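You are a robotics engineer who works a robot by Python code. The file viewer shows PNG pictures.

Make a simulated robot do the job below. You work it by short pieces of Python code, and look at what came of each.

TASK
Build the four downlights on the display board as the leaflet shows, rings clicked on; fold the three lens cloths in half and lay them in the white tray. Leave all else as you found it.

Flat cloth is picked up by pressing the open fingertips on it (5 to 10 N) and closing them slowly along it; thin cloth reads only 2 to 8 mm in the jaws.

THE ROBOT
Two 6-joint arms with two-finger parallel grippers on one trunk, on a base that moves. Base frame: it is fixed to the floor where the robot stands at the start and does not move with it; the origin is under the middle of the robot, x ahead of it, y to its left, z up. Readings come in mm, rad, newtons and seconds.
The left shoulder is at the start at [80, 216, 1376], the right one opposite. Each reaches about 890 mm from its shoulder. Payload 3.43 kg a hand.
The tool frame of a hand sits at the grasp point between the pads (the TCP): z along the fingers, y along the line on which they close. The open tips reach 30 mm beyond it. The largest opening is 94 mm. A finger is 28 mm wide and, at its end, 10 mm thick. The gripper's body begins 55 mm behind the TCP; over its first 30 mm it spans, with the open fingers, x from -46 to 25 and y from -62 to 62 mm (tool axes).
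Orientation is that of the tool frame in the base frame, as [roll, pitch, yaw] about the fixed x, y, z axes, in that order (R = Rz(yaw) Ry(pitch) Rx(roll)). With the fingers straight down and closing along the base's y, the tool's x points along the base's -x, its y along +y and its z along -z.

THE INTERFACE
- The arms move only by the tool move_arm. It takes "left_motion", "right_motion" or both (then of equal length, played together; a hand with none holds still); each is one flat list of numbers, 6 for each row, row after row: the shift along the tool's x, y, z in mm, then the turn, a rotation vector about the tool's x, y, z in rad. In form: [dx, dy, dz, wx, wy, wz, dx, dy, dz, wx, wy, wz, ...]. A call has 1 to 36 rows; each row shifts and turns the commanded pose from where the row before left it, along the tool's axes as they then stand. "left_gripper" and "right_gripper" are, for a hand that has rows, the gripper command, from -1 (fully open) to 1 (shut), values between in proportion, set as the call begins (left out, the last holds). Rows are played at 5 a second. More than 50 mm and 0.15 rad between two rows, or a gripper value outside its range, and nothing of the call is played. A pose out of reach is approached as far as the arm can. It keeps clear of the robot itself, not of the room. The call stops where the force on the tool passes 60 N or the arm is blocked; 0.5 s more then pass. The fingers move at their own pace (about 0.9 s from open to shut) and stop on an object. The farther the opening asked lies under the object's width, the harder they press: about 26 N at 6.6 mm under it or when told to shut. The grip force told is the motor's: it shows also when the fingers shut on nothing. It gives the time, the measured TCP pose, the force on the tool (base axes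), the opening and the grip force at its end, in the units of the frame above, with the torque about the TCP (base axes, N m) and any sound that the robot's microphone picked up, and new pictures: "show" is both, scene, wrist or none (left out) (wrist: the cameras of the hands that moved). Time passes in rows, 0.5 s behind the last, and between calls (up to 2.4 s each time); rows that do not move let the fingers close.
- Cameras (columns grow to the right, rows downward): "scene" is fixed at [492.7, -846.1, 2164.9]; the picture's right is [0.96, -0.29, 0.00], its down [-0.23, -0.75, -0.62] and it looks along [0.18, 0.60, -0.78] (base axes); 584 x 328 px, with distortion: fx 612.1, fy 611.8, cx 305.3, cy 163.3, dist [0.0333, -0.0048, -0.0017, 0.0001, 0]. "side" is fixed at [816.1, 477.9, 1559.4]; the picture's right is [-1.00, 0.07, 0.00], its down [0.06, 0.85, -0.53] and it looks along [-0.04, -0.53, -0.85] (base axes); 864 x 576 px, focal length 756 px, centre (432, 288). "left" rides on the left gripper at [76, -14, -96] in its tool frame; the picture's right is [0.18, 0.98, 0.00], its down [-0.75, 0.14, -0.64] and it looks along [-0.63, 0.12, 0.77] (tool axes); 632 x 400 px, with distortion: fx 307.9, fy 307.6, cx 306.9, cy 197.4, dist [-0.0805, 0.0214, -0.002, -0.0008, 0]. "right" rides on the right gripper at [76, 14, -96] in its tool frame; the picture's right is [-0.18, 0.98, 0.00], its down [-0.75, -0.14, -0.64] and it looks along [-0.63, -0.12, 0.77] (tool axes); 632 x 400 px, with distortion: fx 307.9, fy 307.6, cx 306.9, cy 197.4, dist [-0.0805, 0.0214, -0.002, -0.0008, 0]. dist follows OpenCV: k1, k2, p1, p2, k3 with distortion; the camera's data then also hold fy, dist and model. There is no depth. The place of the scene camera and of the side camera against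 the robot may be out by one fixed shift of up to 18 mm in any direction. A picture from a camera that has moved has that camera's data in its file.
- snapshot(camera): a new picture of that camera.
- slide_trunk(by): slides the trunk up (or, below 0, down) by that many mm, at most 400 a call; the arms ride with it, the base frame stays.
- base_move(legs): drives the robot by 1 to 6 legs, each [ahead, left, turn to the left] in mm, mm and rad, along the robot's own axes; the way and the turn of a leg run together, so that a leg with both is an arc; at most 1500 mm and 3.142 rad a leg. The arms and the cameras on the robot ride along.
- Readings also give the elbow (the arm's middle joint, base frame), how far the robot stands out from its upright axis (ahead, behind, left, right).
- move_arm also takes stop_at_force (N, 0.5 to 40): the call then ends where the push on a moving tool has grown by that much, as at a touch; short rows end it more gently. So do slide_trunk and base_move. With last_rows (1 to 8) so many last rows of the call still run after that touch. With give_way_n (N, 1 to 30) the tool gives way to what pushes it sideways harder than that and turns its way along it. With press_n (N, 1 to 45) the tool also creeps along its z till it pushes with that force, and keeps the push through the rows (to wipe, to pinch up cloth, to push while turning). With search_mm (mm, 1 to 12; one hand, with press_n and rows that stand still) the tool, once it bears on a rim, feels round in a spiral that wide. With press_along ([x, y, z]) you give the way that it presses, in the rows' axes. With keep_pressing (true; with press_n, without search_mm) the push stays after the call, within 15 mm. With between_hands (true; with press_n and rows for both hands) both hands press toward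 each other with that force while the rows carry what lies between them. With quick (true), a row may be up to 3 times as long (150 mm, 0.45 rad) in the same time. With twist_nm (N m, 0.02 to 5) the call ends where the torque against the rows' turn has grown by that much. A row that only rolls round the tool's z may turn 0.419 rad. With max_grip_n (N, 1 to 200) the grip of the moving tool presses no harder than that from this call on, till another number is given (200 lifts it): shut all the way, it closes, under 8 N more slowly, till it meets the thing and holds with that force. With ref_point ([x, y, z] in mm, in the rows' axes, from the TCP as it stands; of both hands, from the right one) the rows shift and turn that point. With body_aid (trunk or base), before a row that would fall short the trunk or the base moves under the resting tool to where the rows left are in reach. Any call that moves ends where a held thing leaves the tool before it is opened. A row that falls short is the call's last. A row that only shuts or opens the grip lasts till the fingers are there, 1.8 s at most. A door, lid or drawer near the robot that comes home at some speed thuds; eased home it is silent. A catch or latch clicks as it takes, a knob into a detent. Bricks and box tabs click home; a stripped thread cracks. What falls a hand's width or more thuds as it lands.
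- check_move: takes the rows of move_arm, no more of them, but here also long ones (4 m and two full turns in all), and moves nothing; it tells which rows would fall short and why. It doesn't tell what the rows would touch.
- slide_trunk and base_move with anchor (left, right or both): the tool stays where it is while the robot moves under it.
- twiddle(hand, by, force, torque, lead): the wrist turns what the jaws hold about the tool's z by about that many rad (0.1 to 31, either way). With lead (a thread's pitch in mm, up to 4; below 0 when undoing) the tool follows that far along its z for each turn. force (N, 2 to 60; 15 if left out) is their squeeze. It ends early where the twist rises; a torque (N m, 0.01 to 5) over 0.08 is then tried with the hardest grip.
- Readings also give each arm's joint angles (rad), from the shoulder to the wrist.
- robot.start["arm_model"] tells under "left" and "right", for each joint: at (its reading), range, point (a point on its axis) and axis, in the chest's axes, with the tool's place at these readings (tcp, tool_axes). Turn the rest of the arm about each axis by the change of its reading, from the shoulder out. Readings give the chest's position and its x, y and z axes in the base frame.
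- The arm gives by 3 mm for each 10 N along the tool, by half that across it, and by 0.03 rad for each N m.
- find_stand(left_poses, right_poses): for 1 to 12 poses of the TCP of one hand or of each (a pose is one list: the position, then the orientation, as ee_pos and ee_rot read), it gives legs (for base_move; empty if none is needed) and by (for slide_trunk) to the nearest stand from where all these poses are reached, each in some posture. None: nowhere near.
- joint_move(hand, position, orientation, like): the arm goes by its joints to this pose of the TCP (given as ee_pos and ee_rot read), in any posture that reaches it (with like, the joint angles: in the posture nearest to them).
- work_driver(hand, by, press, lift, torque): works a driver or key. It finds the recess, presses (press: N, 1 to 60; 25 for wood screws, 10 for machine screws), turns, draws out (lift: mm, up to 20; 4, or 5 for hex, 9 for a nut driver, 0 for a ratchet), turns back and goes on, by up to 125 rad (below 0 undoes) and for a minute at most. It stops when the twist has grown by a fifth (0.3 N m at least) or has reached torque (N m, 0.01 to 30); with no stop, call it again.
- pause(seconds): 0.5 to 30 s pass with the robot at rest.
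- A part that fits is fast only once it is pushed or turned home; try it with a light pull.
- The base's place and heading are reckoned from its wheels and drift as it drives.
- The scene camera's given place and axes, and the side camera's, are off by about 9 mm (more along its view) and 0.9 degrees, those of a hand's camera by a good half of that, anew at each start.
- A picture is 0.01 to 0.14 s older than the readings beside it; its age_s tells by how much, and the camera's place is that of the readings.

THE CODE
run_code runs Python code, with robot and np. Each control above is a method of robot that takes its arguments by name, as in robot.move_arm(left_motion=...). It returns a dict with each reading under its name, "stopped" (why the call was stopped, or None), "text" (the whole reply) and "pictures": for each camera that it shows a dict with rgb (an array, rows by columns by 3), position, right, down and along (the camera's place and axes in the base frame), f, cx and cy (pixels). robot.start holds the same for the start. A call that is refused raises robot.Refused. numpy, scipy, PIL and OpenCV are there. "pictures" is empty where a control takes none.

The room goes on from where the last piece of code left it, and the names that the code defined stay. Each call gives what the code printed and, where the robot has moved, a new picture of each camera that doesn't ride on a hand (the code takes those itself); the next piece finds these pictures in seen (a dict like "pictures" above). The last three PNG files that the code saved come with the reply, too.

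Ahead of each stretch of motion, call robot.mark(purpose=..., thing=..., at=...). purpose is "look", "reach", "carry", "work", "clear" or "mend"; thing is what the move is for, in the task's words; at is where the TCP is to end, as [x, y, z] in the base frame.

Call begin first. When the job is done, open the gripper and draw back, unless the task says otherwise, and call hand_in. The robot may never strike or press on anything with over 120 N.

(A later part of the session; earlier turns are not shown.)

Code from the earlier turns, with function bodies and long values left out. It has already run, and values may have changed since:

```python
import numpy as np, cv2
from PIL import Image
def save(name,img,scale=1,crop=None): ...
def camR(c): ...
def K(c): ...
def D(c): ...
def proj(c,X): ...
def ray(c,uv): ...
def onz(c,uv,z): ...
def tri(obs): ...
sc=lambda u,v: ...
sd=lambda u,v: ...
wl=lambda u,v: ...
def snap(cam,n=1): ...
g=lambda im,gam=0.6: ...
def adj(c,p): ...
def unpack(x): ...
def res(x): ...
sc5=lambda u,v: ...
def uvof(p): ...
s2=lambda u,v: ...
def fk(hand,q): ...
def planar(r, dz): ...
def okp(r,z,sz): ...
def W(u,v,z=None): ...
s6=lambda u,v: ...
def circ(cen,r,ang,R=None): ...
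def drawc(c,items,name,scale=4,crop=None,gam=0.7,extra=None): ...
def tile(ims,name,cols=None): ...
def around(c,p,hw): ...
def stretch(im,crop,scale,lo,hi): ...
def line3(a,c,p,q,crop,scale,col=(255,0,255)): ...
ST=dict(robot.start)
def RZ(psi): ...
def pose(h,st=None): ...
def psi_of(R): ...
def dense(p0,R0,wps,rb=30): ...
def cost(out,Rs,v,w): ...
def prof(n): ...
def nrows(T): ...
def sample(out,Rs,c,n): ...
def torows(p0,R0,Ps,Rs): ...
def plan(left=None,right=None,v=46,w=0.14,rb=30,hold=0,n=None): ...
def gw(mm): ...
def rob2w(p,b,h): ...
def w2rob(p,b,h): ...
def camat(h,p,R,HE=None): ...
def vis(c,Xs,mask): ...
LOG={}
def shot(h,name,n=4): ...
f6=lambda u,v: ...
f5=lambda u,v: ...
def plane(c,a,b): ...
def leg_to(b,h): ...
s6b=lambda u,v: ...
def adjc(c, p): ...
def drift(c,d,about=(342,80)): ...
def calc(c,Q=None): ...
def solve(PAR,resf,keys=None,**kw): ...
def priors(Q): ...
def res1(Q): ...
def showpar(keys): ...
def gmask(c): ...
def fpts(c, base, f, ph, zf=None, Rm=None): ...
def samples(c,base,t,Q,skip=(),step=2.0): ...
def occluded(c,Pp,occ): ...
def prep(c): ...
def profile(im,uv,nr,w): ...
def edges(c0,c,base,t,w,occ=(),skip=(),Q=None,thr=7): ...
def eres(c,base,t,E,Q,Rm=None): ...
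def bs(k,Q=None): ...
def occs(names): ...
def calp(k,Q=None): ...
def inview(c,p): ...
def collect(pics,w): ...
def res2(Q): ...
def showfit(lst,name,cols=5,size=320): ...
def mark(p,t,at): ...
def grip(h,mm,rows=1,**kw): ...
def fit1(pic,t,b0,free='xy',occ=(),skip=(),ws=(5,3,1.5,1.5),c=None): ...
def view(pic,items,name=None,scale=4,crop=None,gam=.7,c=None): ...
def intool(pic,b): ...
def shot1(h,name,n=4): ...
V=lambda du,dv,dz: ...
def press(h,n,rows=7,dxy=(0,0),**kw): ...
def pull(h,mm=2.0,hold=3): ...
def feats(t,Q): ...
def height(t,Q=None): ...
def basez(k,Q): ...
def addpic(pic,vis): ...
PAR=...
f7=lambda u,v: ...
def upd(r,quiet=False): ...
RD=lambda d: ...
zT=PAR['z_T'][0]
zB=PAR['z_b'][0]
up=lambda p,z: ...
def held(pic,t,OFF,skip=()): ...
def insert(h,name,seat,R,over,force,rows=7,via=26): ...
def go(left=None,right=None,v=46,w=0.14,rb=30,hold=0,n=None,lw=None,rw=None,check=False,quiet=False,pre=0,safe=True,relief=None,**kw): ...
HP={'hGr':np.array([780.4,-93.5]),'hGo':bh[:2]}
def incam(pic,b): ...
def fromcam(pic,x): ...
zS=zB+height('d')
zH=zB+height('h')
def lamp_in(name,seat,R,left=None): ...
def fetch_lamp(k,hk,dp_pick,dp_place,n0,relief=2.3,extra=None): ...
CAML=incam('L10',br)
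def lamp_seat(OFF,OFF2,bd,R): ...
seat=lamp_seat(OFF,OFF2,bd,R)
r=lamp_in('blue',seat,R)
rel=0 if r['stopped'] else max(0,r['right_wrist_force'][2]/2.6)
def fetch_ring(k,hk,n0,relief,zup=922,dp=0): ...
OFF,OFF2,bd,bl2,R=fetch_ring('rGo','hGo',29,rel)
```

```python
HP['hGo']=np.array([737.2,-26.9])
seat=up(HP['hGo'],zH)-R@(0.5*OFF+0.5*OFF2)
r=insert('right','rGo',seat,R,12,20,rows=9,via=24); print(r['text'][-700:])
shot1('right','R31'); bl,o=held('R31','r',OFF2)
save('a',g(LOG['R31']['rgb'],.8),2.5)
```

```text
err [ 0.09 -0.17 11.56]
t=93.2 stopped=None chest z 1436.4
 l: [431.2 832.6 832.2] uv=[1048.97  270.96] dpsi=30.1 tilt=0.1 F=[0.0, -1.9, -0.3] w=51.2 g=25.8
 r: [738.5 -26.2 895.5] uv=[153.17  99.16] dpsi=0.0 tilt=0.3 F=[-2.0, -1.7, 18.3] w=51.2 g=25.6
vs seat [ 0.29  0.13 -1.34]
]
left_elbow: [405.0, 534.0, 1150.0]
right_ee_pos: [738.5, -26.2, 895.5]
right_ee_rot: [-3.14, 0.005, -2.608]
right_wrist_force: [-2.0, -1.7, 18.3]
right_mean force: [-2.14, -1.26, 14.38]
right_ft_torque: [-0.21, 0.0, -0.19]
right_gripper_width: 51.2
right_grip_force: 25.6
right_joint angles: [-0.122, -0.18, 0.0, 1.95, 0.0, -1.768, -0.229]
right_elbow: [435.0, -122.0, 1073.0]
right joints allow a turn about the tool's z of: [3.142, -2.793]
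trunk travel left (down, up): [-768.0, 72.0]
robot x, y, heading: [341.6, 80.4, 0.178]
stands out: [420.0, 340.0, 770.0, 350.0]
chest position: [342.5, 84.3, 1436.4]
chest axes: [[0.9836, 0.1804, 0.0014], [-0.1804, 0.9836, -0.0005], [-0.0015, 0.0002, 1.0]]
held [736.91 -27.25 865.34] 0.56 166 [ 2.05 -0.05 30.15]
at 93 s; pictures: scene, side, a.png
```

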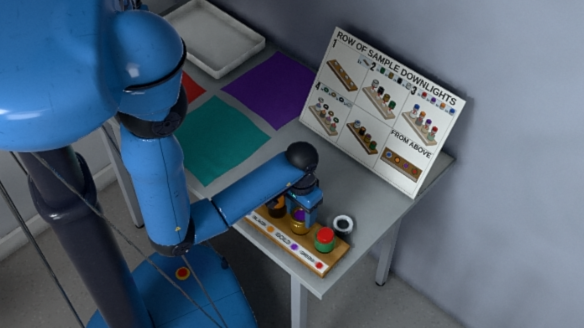

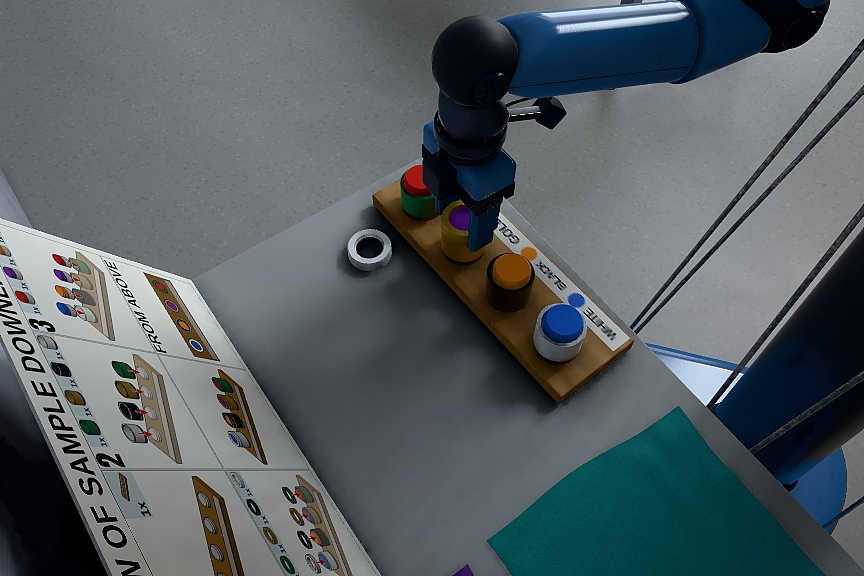

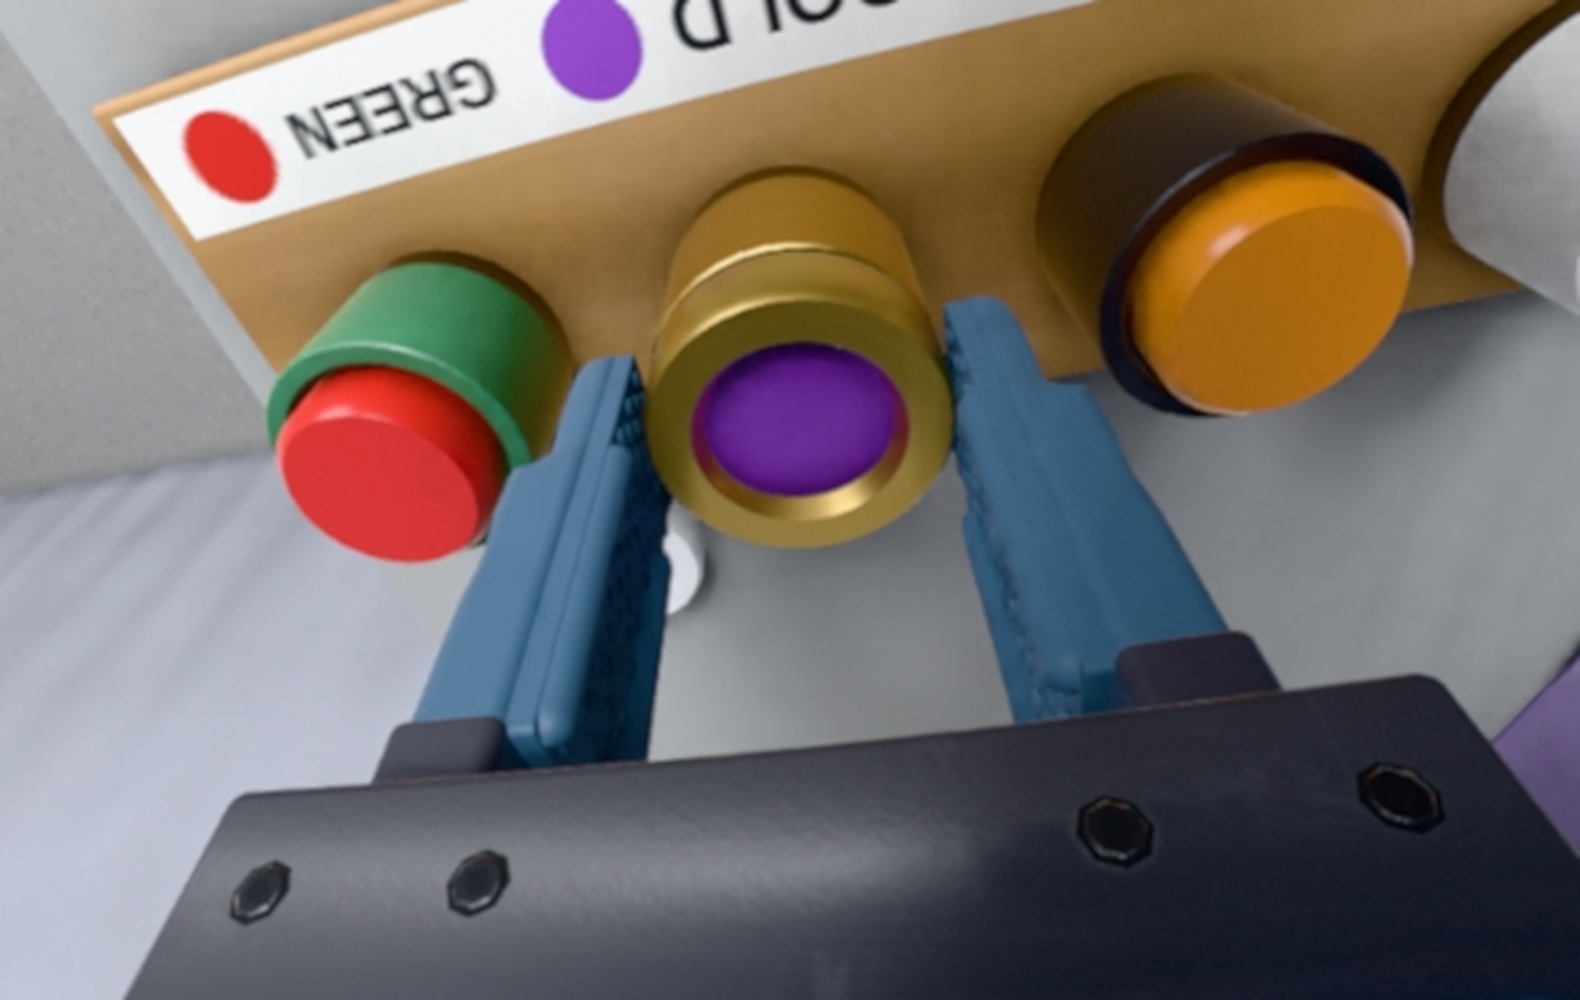

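```python
def tip_press(h,name,xy,R,ztop,relief,force=35,rows=8,wopen=60):
    mark('work',name,up(xy,zH+14.4+31))
    p=pose(h)[0]
    go(**{h:[(up(p,ztop+31+1),R,4),(up(xy,ztop+31+4),R)],h[0]+'w':wopen},pre=2,relief={h:relief},v=18)
    p=pose(h)[0]
    r=press(h,force,rows,xy-p[:2],**{h+'_gripper':gw(35)}); return r
r=tip_press('right','rGo',bl[:2],R,bl[2]+14.4,7.5); print([l for l in r['text'].split('\n') if 'sound' in l or 'mean' in l])
shot1('right','R32'); b,e,n=fit1('R32','r',up(bl,zH),'xyz'); print(b,e,n)
save('a',g(LOG['R32']['rgb'],.8),2.5)
```

```text
t=94.5 stopped=None chest z 1436.3
 l: [432.4 832.6 832.2] uv=[1048.36  271.99] dpsi=29.9 tilt=0.2 F=[0.9, -2.1, -0.7] w=51.2 g=26.1
 r: [736.7 -27.  915.5] uv=[153.39  97.21] dpsi=0.1 tilt=0.4 F=[-0.4, 0.0, -0.3] w=60.1 g=0.0
t=96.7 stopped=None chest z 1436.4
 l: [430.2 832.7 832.2] uv=[1049.56  270.15] dpsi=30.1 tilt=0.1 F=[0.4, -2.0, -0.4] w=51.2 g=26.2
 r: [737.  -27.2 909. ] uv=[153.07  97.36] dpsi=0.0 tilt=0.1 F=[-3.6, -1.4, 33.3] w=35.3 g=0.2
  heard: snap
['left_mean force: [0.71, -1.89, -0.61]', 'right_mean force: [-2.45, -1.22, 25.91]']
[735.96 -27.65 865.03] 0.45 125
at 97 s; pictures: scene, side, a.png
```

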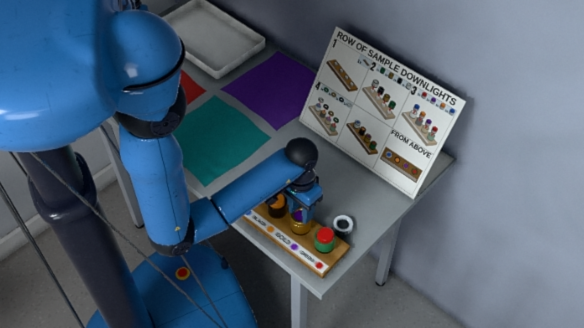

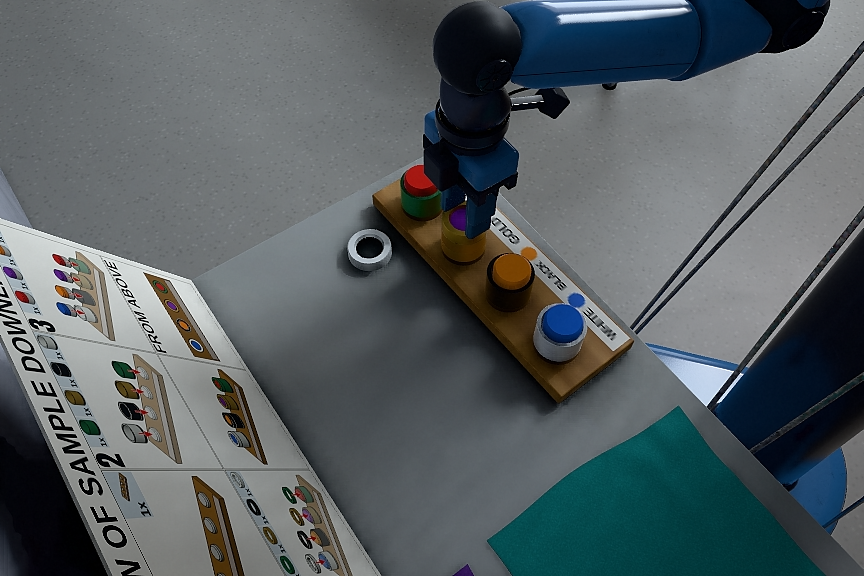

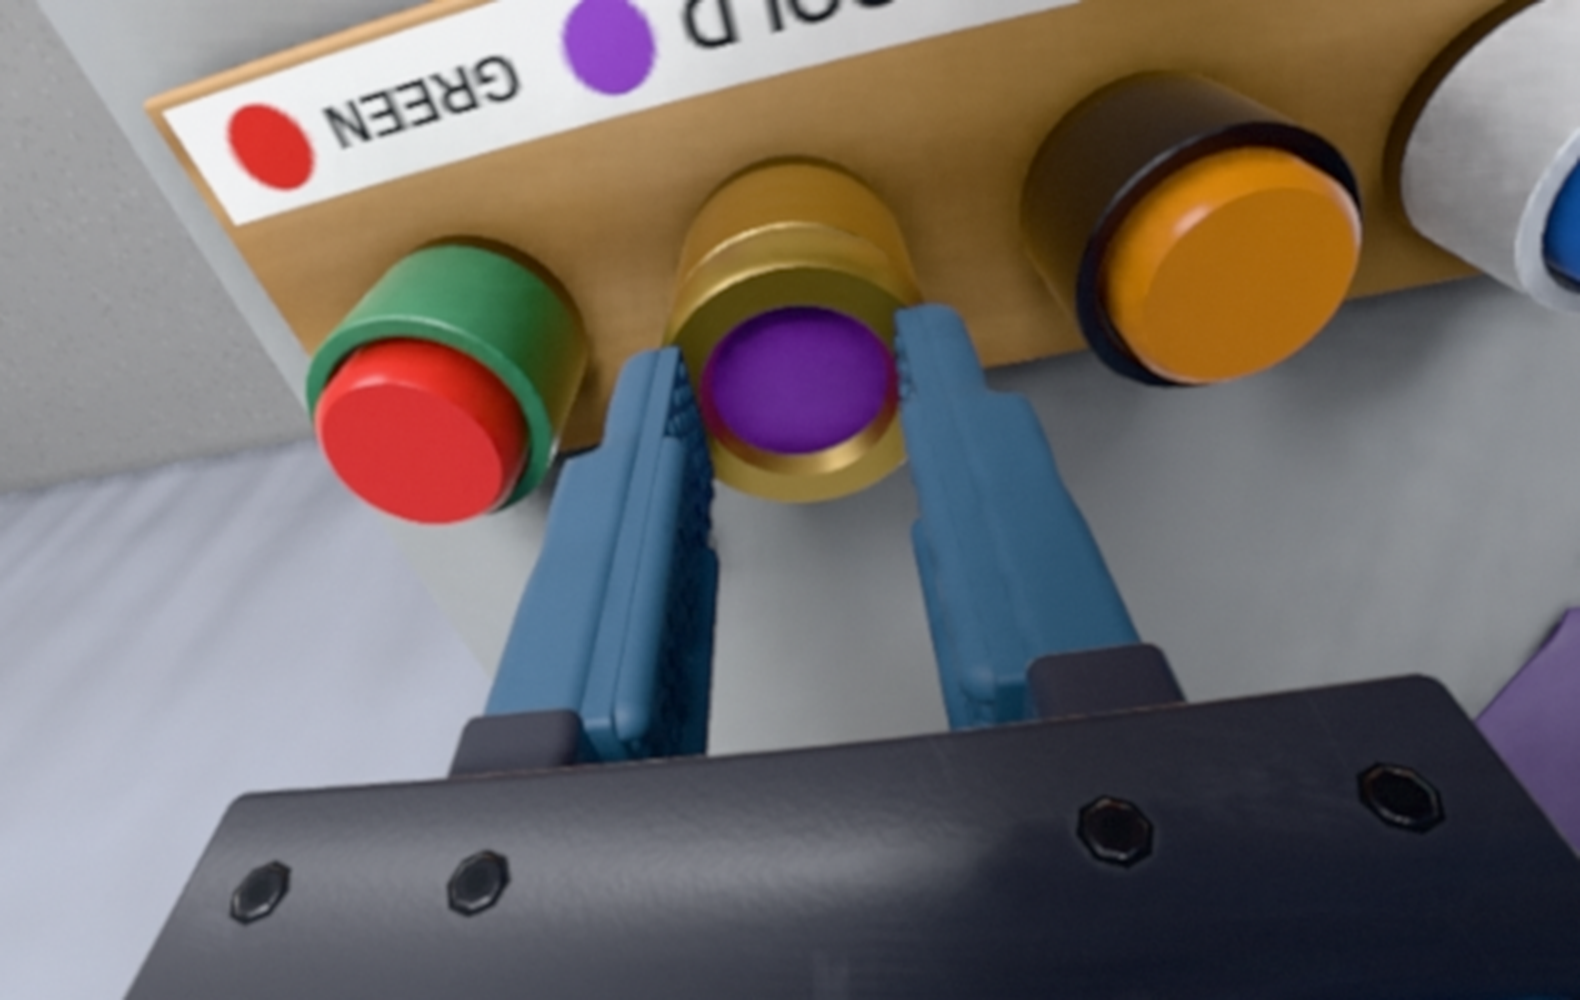

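```python
p=pose('right')[0]; xy=HP['hGo']
mark('work','rGo',up(xy,897))
d=pose('right')[1].T
rows=list(d@[0,0,13.5])+[0]*3+[0.]*6*2+list(d@[0,0,-6])+[0]*3+list(d@[0,0,-6])+[0]*3
upd(robot.move_arm(right_motion=[float(x) for x in rows],right_gripper=gw(60)))
grip('right',0)
shot1('right','R33'); shot1('side','S9'); b1,e,n=fit1('R33','r',up(xy,zH),'xyz'); print(b1,e,n)
r=pull('right',3.0)
shot1('right','R34'); shot1('side','S10'); b2,e,n=fit1('R34','r',b1,'xyz'); print(b2,e,n)
cr=(240,50,400,240)
tile([drawc(LOG[k],[],None,5,cr,.7) for k in('R33','R34')],'a')
tile([drawc(LOG[k],[],None,9,(425,185,510,275),.6) for k in('S9','S10')],'b')
```

```text
t=98.0 stopped=None chest z 1436.3
 l: [432.3 832.6 832.4] uv=[1048.41  271.91] dpsi=29.9 tilt=0.2 F=[-0.3, -2.0, 0.2] w=51.2 g=26.1
 r: [736.4 -27.2 897.5] uv=[153.37  96.85] dpsi=0.0 tilt=0.1 F=[0.6, 0.7, 1.3] w=60.1 g=0.0
t=99.3 stopped=None chest z 1436.3
 l: [432.2 832.6 832.3] uv=[1048.46  271.82] dpsi=30.1 tilt=0.2 F=[-0.3, -2.0, 0.1] w=51.2 g=25.9
 r: [736.7 -27.6 897.6] uv=[152.88  96.9 ] dpsi=0.0 tilt=0.2 F=[-0.1, 0.0, 0.1] w=51.2 g=26.2
[735.23 -28.56 864.83] 0.49 156
t=100.2 stopped=None chest z 1436.3
 l: [432.2 832.6 832.2] uv=[1048.46  271.82] dpsi=29.9 tilt=0.2 F=[-0.3, -2.1, 0.2] w=51.2 g=25.7
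 r: [736.7 -27.5 900. ] uv=[152.96  96.95] dpsi=0.0 tilt=0.2 F=[-1.3, 0.0, -1.2] w=51.2 g=25.2
rose [0.  0.1 2.4] mean force [-1.19, -0.07, -1.15]
[735.29 -28.2  867.17] 0.53 152
at 100 s; pictures: scene, side, a.png, b.png
```

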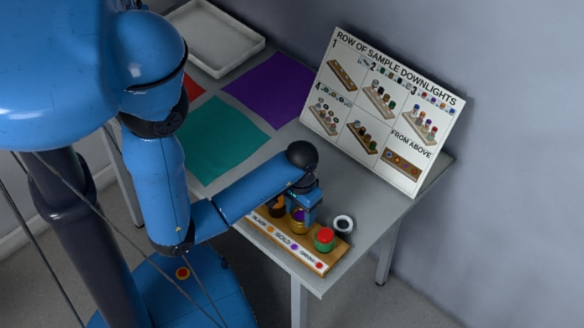

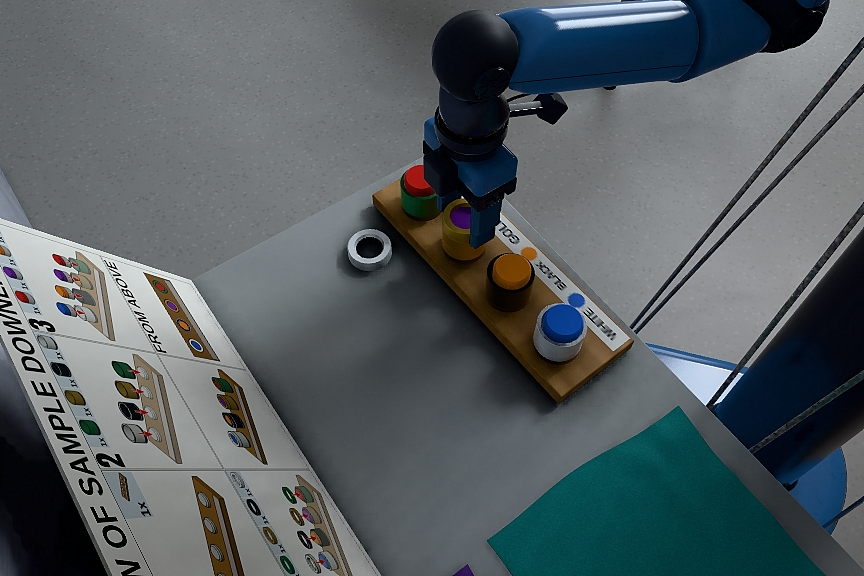

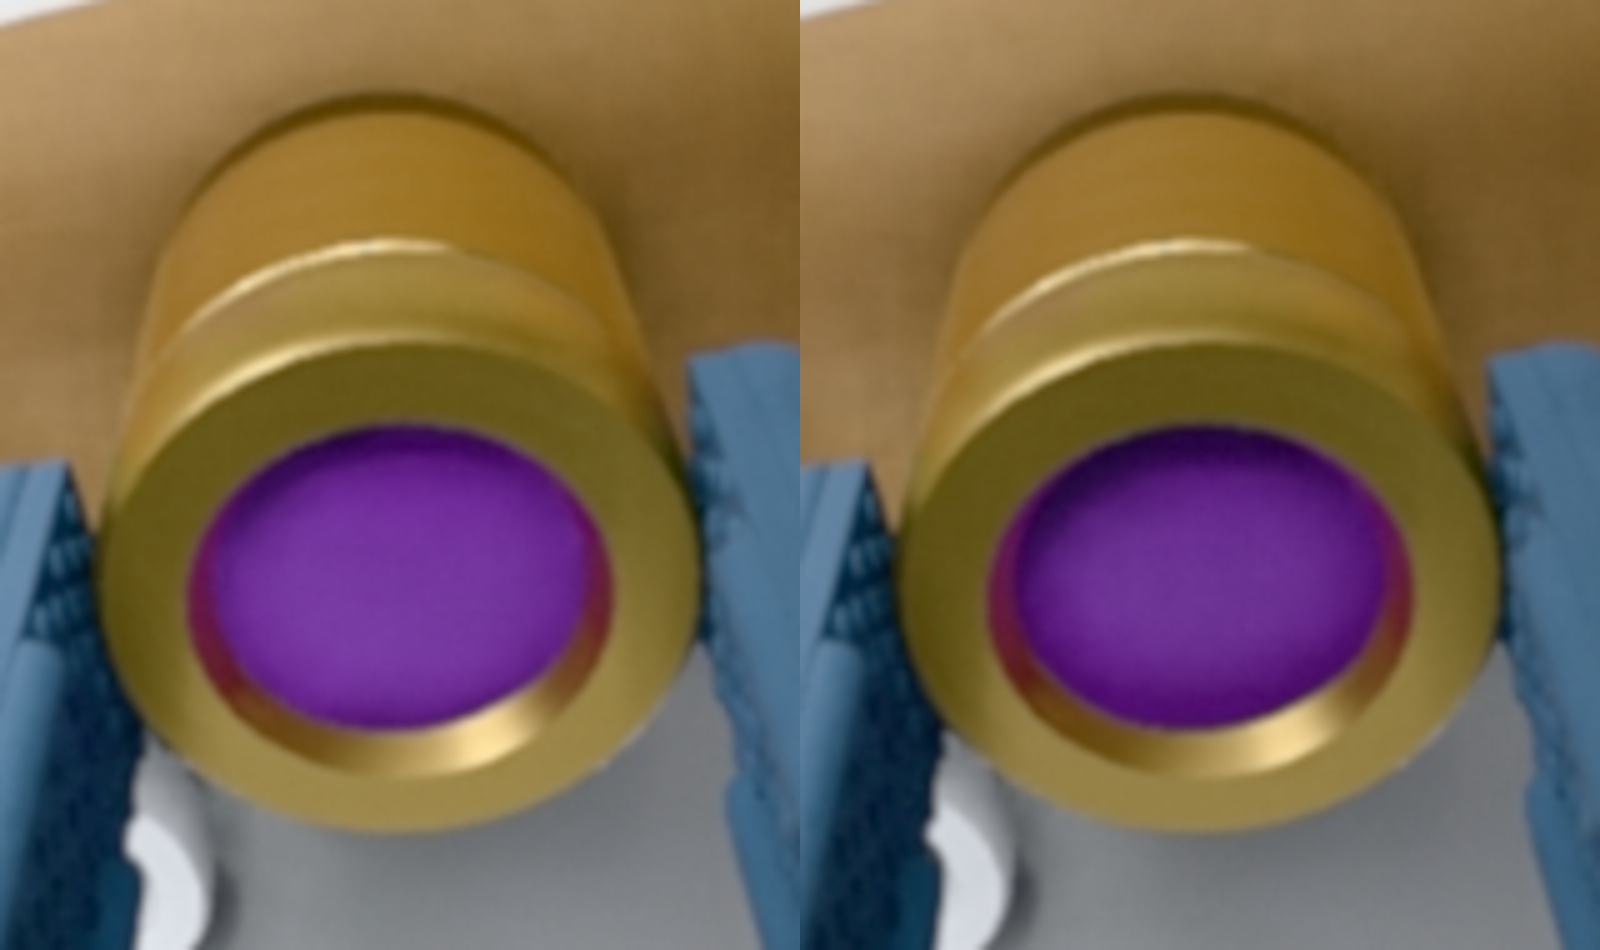

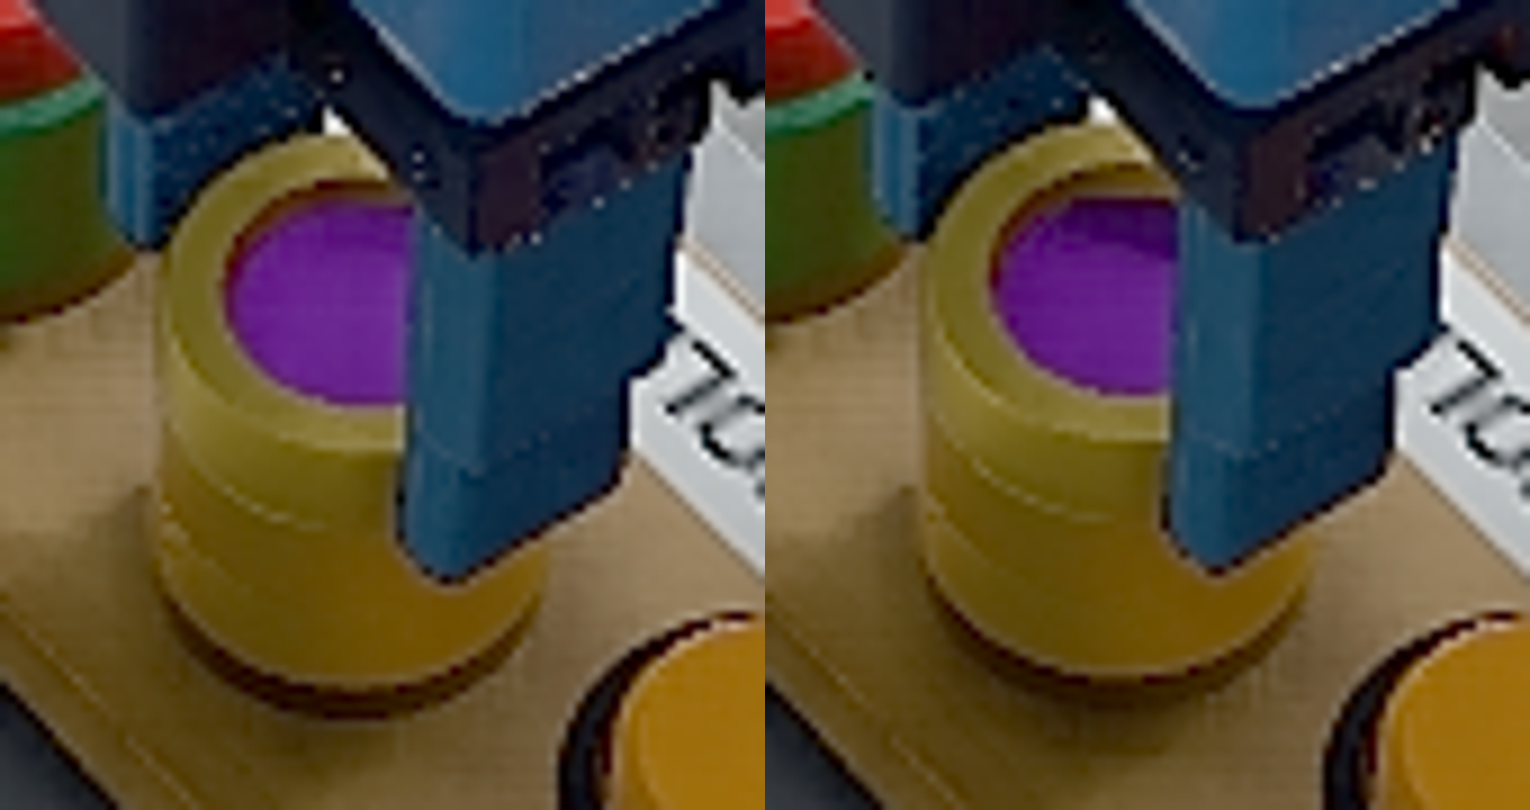

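```python
d=pose('right')[1].T@[0,0,-6.0]
r=upd(robot.move_arm(right_motion=[float(x) for x in d]+[0.]*3))
HP['hGo']=np.array([736.3,-27.6])
OFF,OFF2,bd,bl2,R=fetch_ring('rW','hW',35,3.0,zup=924)
```

```text
t=100.7 stopped=None chest z 1436.6
 l: [431.7 832.5 832.1] uv=[1048.63  271.34] dpsi=29.9 tilt=0.2 F=[0.1, -1.8, 0.9] w=51.2 g=26.1
 r: [736.9 -27.3 897.5] uv=[153.03  97.22] dpsi=0.0 tilt=0.1 F=[-0.7, -0.8, 7.2] w=51.2 g=26.4
t=103.0 stopped=None chest z 1436.3
 l: [432.3 832.6 832.1] uv=[1048.41  271.91] dpsi=30.1 tilt=0.2 F=[0.0, -0.5, 2.1] w=51.2 g=26.1
 r: [846.9 -42.  832.5] uv=[ 84.47 184.49] dpsi=0.0 tilt=0.2 F=[-0.1, -1.2, 0.6] w=65.3 g=0.1
[ 0.12 -0.39 -0.77]
t=104.1 stopped=None chest z 1436.3
 l: [432.1 832.7 832.1] uv=[1048.59  271.78] dpsi=30.1 tilt=0.2 F=[-0.3, -0.4, 2.1] w=51.2 g=26.0
 r: [846.7 -42.4 832.4] uv=[ 84.23 184.11] dpsi=-0.4 tilt=0.2 F=[-0.2, -1.0, 1.4] w=51.2 g=26.1
[ 0.09 -0.05 32.43] 0.34 143
t=106.5 stopped=None chest z 1436.3
 l: [432.2 832.6 832.1] uv=[1048.46  271.82] dpsi=29.9 tilt=0.2 F=[-0.1, -0.4, 2.2] w=51.2 g=26.2
 r: [669.5 119.2 923.4] uv=[313.46 113.63] dpsi=0.1 tilt=0.2 F=[0.2, -2.0, 0.5] w=51.2 g=25.9
held [669.06 118.85 891.38] 0.38 162 [ 0.55  0.03 32.02]
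lamp [647.81 105.75 833.94] [-0.61 -0.66] 0.59 16
housing [648.74 106.6  821.94] [0.32 0.19] 0.69 118
at 107 s; pictures: scene, side, a.png
```

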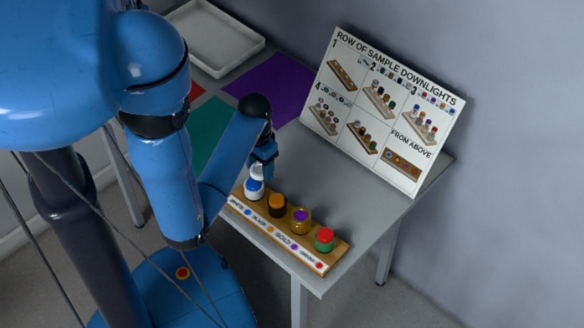

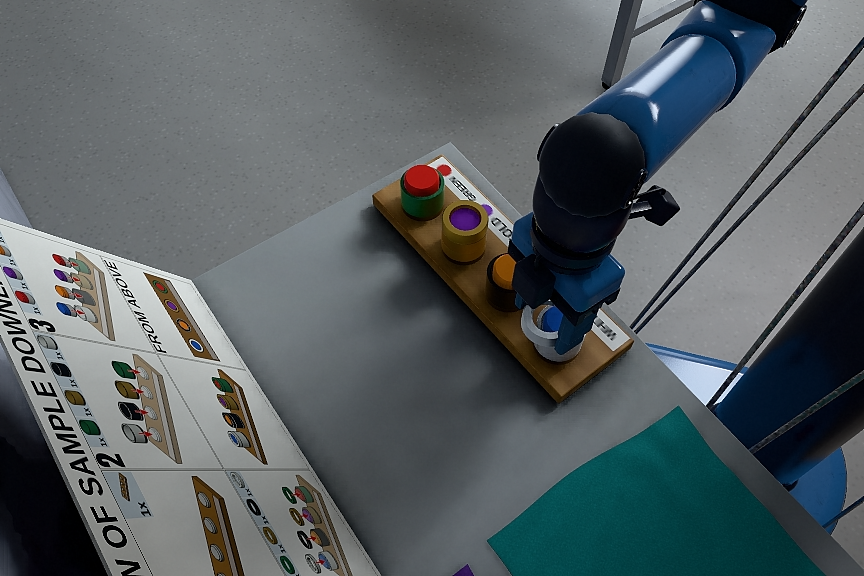

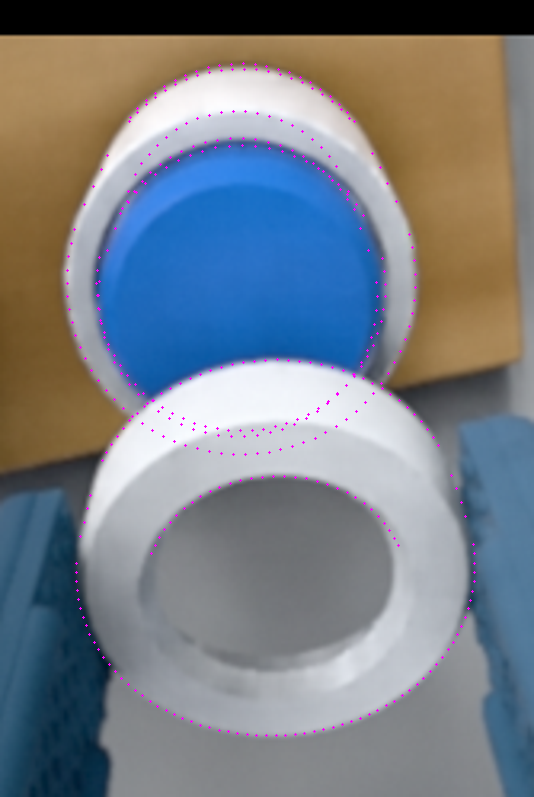

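```python
HP['hW']=np.array([648.6,106.5])
seat=up(HP['hW'],zH)-R@(0.5*OFF+0.5*OFF2)
r=insert('right','rW',seat,R,12,9,rows=5,via=24)
shot1('right','R37'); bl,o=held('R37','r',OFF2)
assert abs(bl[2]-zH-1.5)<2.5
r=tip_press('right','rW',HP['hW'],R,zH+2+14.4,r['right_wrist_force'][2]/2.5)
shot1('right','R38'); save('a',g(LOG['R38']['rgb'],.8),2)
```

```text
err [ 0.43 -0.27 12.02]
t=109.3 stopped=None chest z 1436.4
 l: [432.  832.2 832.5] uv=[1048.22  271.44] dpsi=29.9 tilt=0.2 F=[-0.3, -0.6, 2.5] w=51.2 g=25.5
 r: [648.6 106.9 897.7] uv=[313.49  89.38] dpsi=0.1 tilt=0.1 F=[-0.4, -1.5, 4.4] w=51.2 g=25.8
vs seat [-0.27  0.23  2.42]
held [648.5  106.89 865.05] 0.51 150 [ 0.02  0.1  32.65]
t=110.7 stopped=None chest z 1436.3
 l: [432.2 832.6 832.1] uv=[1048.46  271.82] dpsi=29.9 tilt=0.2 F=[-0.3, -0.7, 2.5] w=51.2 g=25.7
 r: [648.6 106.6 914.8] uv=[313.23  89.23] dpsi=0.1 tilt=0.4 F=[0.1, -0.9, 0.5] w=60.1 g=0.1
t=112.9 stopped=None chest z 1436.4
 l: [430.7 831.8 832.7] uv=[1048.53  270.12] dpsi=29.9 tilt=0.1 F=[-2.6, 0.3, 0.1] w=51.2 g=26.2
 r: [648.4 106.3 909. ] uv=[313.07  88.9 ] dpsi=-0.3 tilt=0.5 F=[-1.6, -7.9, 35.4] w=35.3 g=0.4
  heard: snap
at 113 s; pictures: scene, side, a.png
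```

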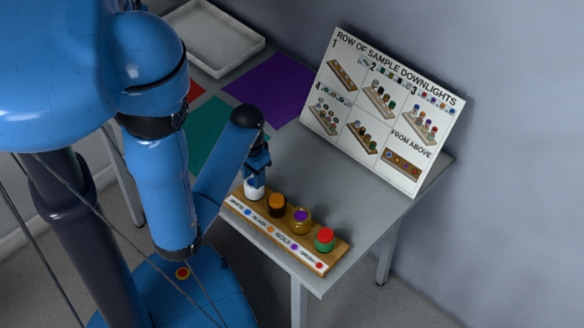

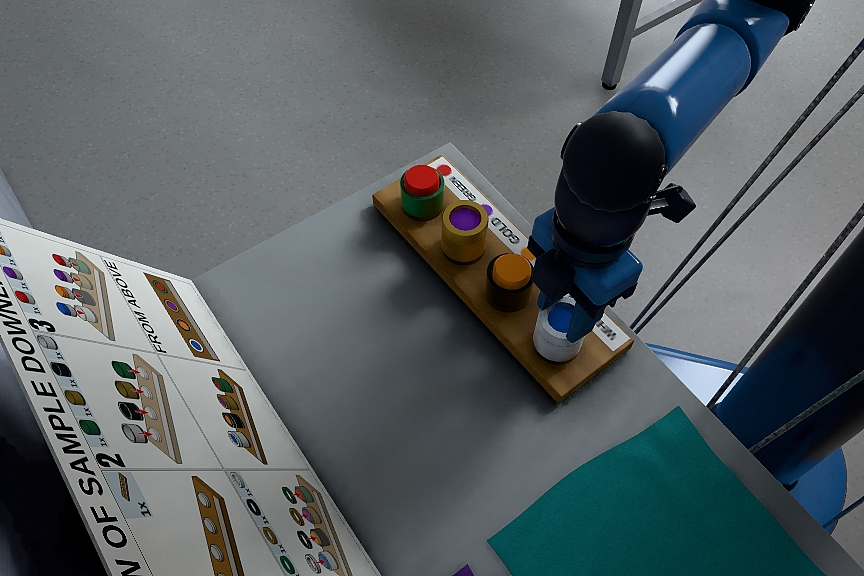

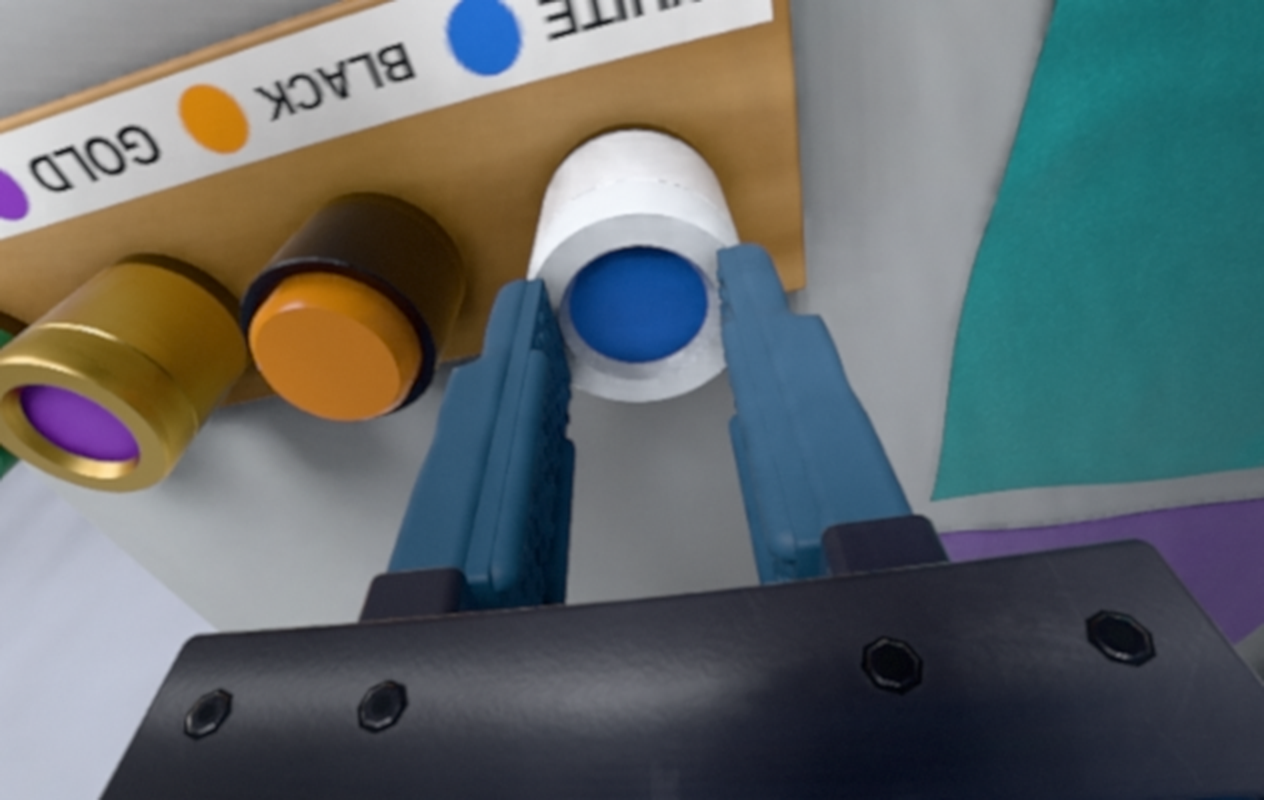

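```python
RL=RD(-60); OFFL=intool('L10',fromcam('L10',CAML)); print(OFFL)
seatL=up(HP['hGr'],zH)-RL@OFFL; hov=seatL-RL[:,0]*24+[0,0,30]
pl=pose('left')[0]; pr=pose('right')[0]
mark('carry','rGr',seatL)
kw=dict(left=[(pl+V(-3,-3,70),RD(30),40),(W(620,300,935),RD(-15),260),(hov,RL)],right=[(up(pr,942),RD(0),20),(W(60,110,945),None,120),(W(-110,20,945),RD(-40))],pre=1,relief={'right':14},v=46)
m=plan(left=kw['left']); nL=len(m['left_motion'])//6; mr=plan(right=kw['right']); nR=len(mr['right_motion'])//6; print(nL,nR)
d=pose('right')[1].T@[0,0,14]; rr=[float(x) for x in d]+[0.]*3+mr['right_motion']; rr+=[0.]*(nL*6-len(rr))
t=robot.check_move(left_motion=m['left_motion'],right_motion=rr)['text']; print(t)
assert 'every row is in reach' in t
upd(robot.move_arm(left_motion=m['left_motion'],right_motion=rr))
shot1('left','L11'); bh,OFF2=held('L11','r',OFFL); print('from pick',fromcam('L11',CAML))
o=[(bh[0],bh[1],26,bh[2],bh[2]+14.4)]
for fr in('xyz','xy'):
    bd,e,n=fit1('L11','h',up(HP['hGr'],zB),fr,o+[(*HP['hGr'],18,zH,zH+9)],skip=(1,2)); print('housing',bd,bd[:2]-HP['hGr'],e,n)
view('L11',[('r',bh),('h',bd)],'a');
```

```text
[ 0.56  0.19 31.26]
25 12
every row is in reach
t=118.5 stopped=None chest z 1436.3
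 l: [ 804.2 -104.9  923.3] uv=[ 52.   115.75] dpsi=-59.9 tilt=0.3 F=[1.3, 0.8, -1.2] w=51.2 g=26.0
 r: [ 805.8 -292.4  944.7] uv=[-110.3    21.84] dpsi=-39.9 tilt=0.6 F=[0.0, -2.0, 2.0] w=35.3 g=0.1
held [ 802.82 -105.36  891.06] 0.51 151 [ 0.98 -0.89 32.24]
from pick [ 802.53 -105.39  891.72]
housing [779.36 -94.09 821.31] [-0.5  -0.16] 0.62 108
housing [779.25 -94.08 821.94] [-0.61 -0.15] 0.64 111
at 118 s; pictures: scene, side, a.png
```

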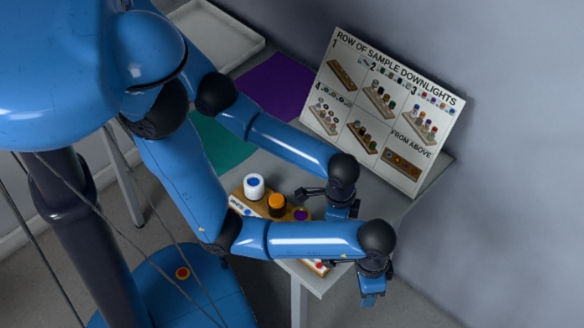

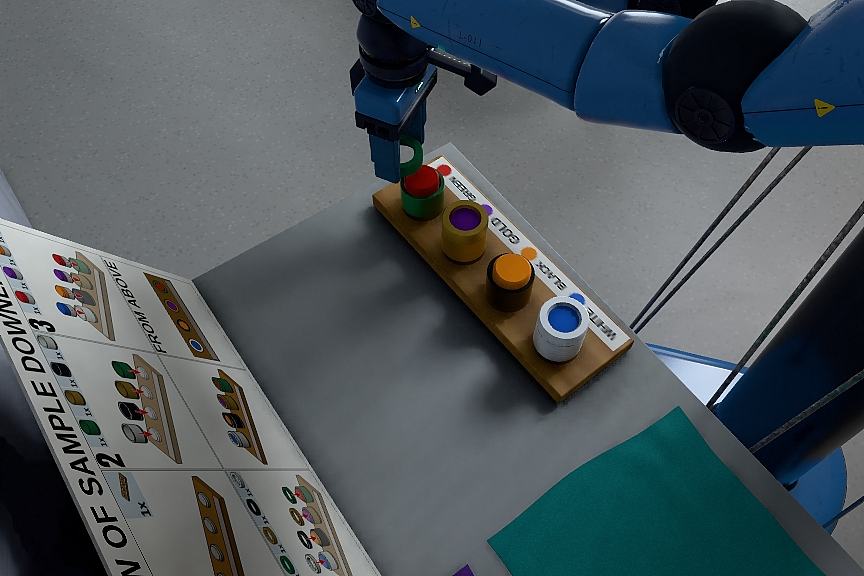

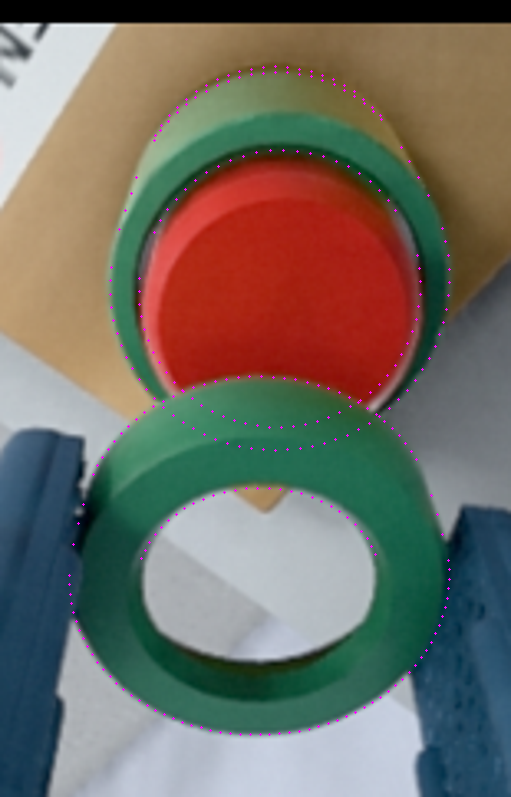

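```python
pl=pose('left')[0]; seatL=pl+(np.array([779.35,-94.1,zH])-np.array([802.8,-105.37,891.1]))
r=insert('left','rGr',seatL,RL,12,9,rows=5,via=24)
shot1('left','L12'); bl,o=held('L12','r',OFF2)
assert abs(bl[2]-zH-1.5)<2.5
r=tip_press('left','rGr',seatL[:2],RL,zH+2+14.4,r['left_wrist_force'][2]/2.5)
shot1('left','L13'); save('a',g(LOG['L13']['rgb'],.8),2)
```

```text
err [ 1.05 -0.57 12.15]
t=120.8 stopped=None chest z 1436.5
 l: [780.2 -93.3 897.3] uv=[ 74.19 100.97] dpsi=-59.9 tilt=0.2 F=[0.4, 0.7, 8.3] w=51.2 g=26.1
 r: [ 805.3 -292.3  945.1] uv=[-109.96   21.46] dpsi=-39.9 tilt=0.5 F=[0.0, -2.1, 2.0] w=35.3 g=0.1
vs seat [-0.55  0.33  2.05]
held [777.87 -93.39 866.26] 0.6 150 [ 1.98 -1.33 31.03]
t=122.2 stopped=None chest z 1436.3
 l: [780.2 -93.7 914.4] uv=[ 73.84 100.77] dpsi=-60.3 tilt=0.2 F=[-0.7, -1.7, 1.4] w=60.1 g=0.1
 r: [ 806.1 -292.8  944.5] uv=[-110.79   21.89] dpsi=-39.9 tilt=0.6 F=[-0.5, -2.1, 1.6] w=35.3 g=0.3
t=124.3 stopped=None chest z 1436.4
 l: [780.4 -93.9 908.7] uv=[ 73.57 100.84] dpsi=-60.3 tilt=0.1 F=[-6.4, 6.8, 35.8] w=35.0 g=0.2
 r: [ 802.9 -290.9  946.4] uv=[-107.53   20.1 ] dpsi=-39.9 tilt=0.4 F=[0.0, -1.9, 1.5] w=35.3 g=0.0
  heard: snap
at 124 s; pictures: scene, side, a.png
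```

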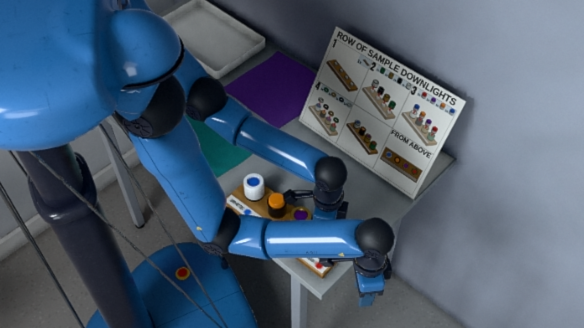

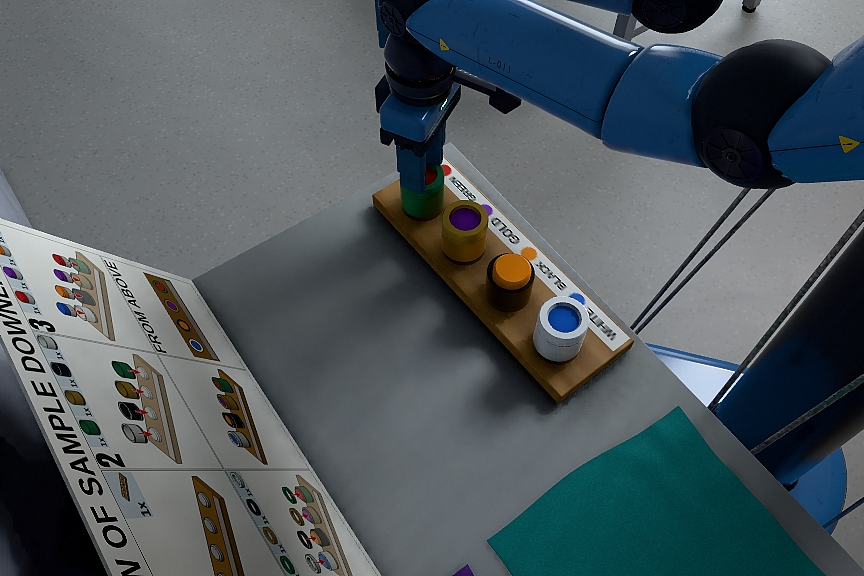

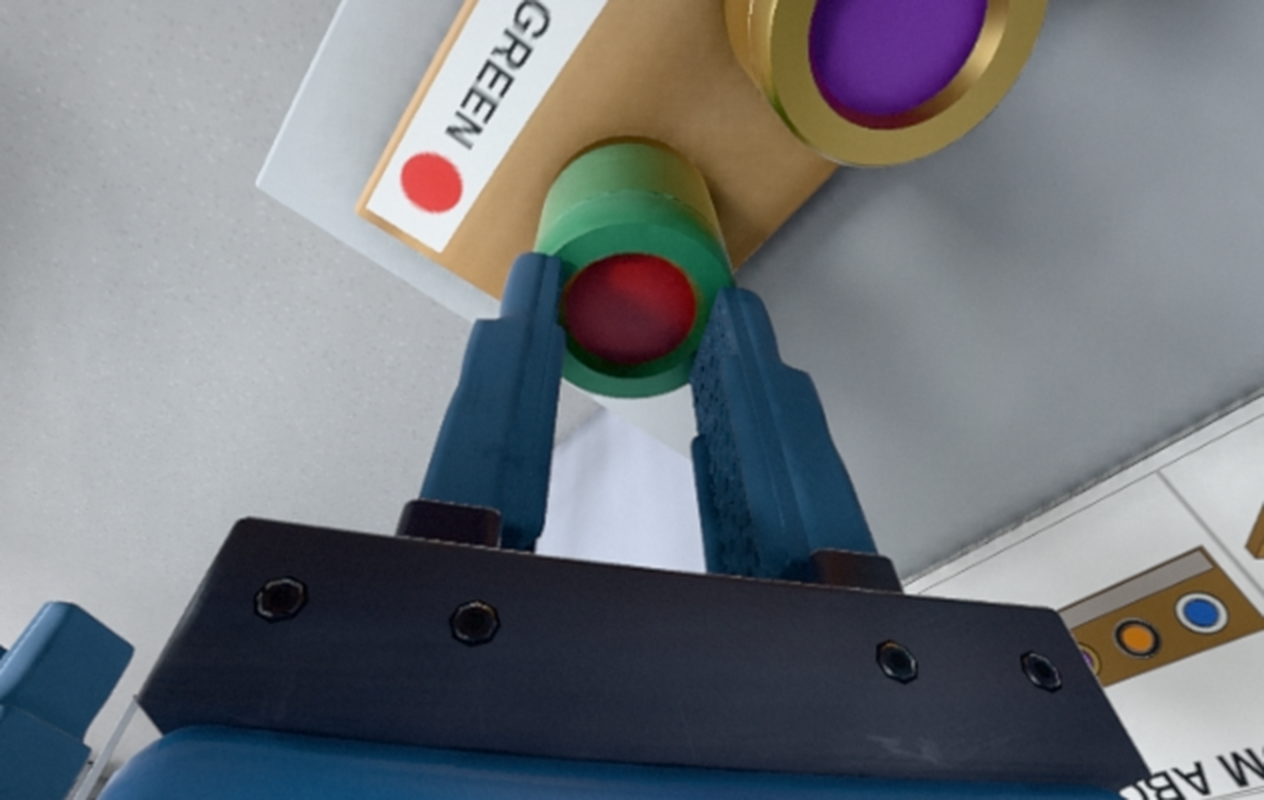

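```python
def gridview(side,hp,y=0,scale=7,plane='xz',hw=105):
    c=calc(LOG[side]); p,R=LOG[hp]['tcp'],LOG[hp]['R']
    cr=around(c,p+R@[0,0,-95],hw); im=drawc(c,[],None,scale,cr,.45)
    T=lambda q:tuple(np.round((proj(c,p+R@np.array(q,float))[0]-cr[:2]+.5)*scale-.5).astype(int).tolist())
    f=(lambda a,z:[a,y,z]) if plane=='xz' else (lambda a,z:[y,a,z])
    for a in range(-80,121,20):
        cv2.line(im,T(f(a,30)),T(f(a,-200)),(255,255,0),1); cv2.putText(im,str(a),T(f(a,38)),0,.5,(255,0,0),2)
    for z in range(0,-201,-20):
        cv2.line(im,T(f(-80,z)),T(f(120,z)),(255,255,0),1); cv2.putText(im,str(z),T(f(124,z)),0,.5,(255,0,0),2)
    return im
Image.fromarray(gridview('S7','R19',0,6,hw=110)).save('a.png')
LOG['sd1']['hand']='side'; LOG['sd1']['stand']=None
Image.fromarray(gridview('S6','L6',0,5,hw=130)).save('b.png')
```

```text
at 124 s; pictures: a.png, b.png
```

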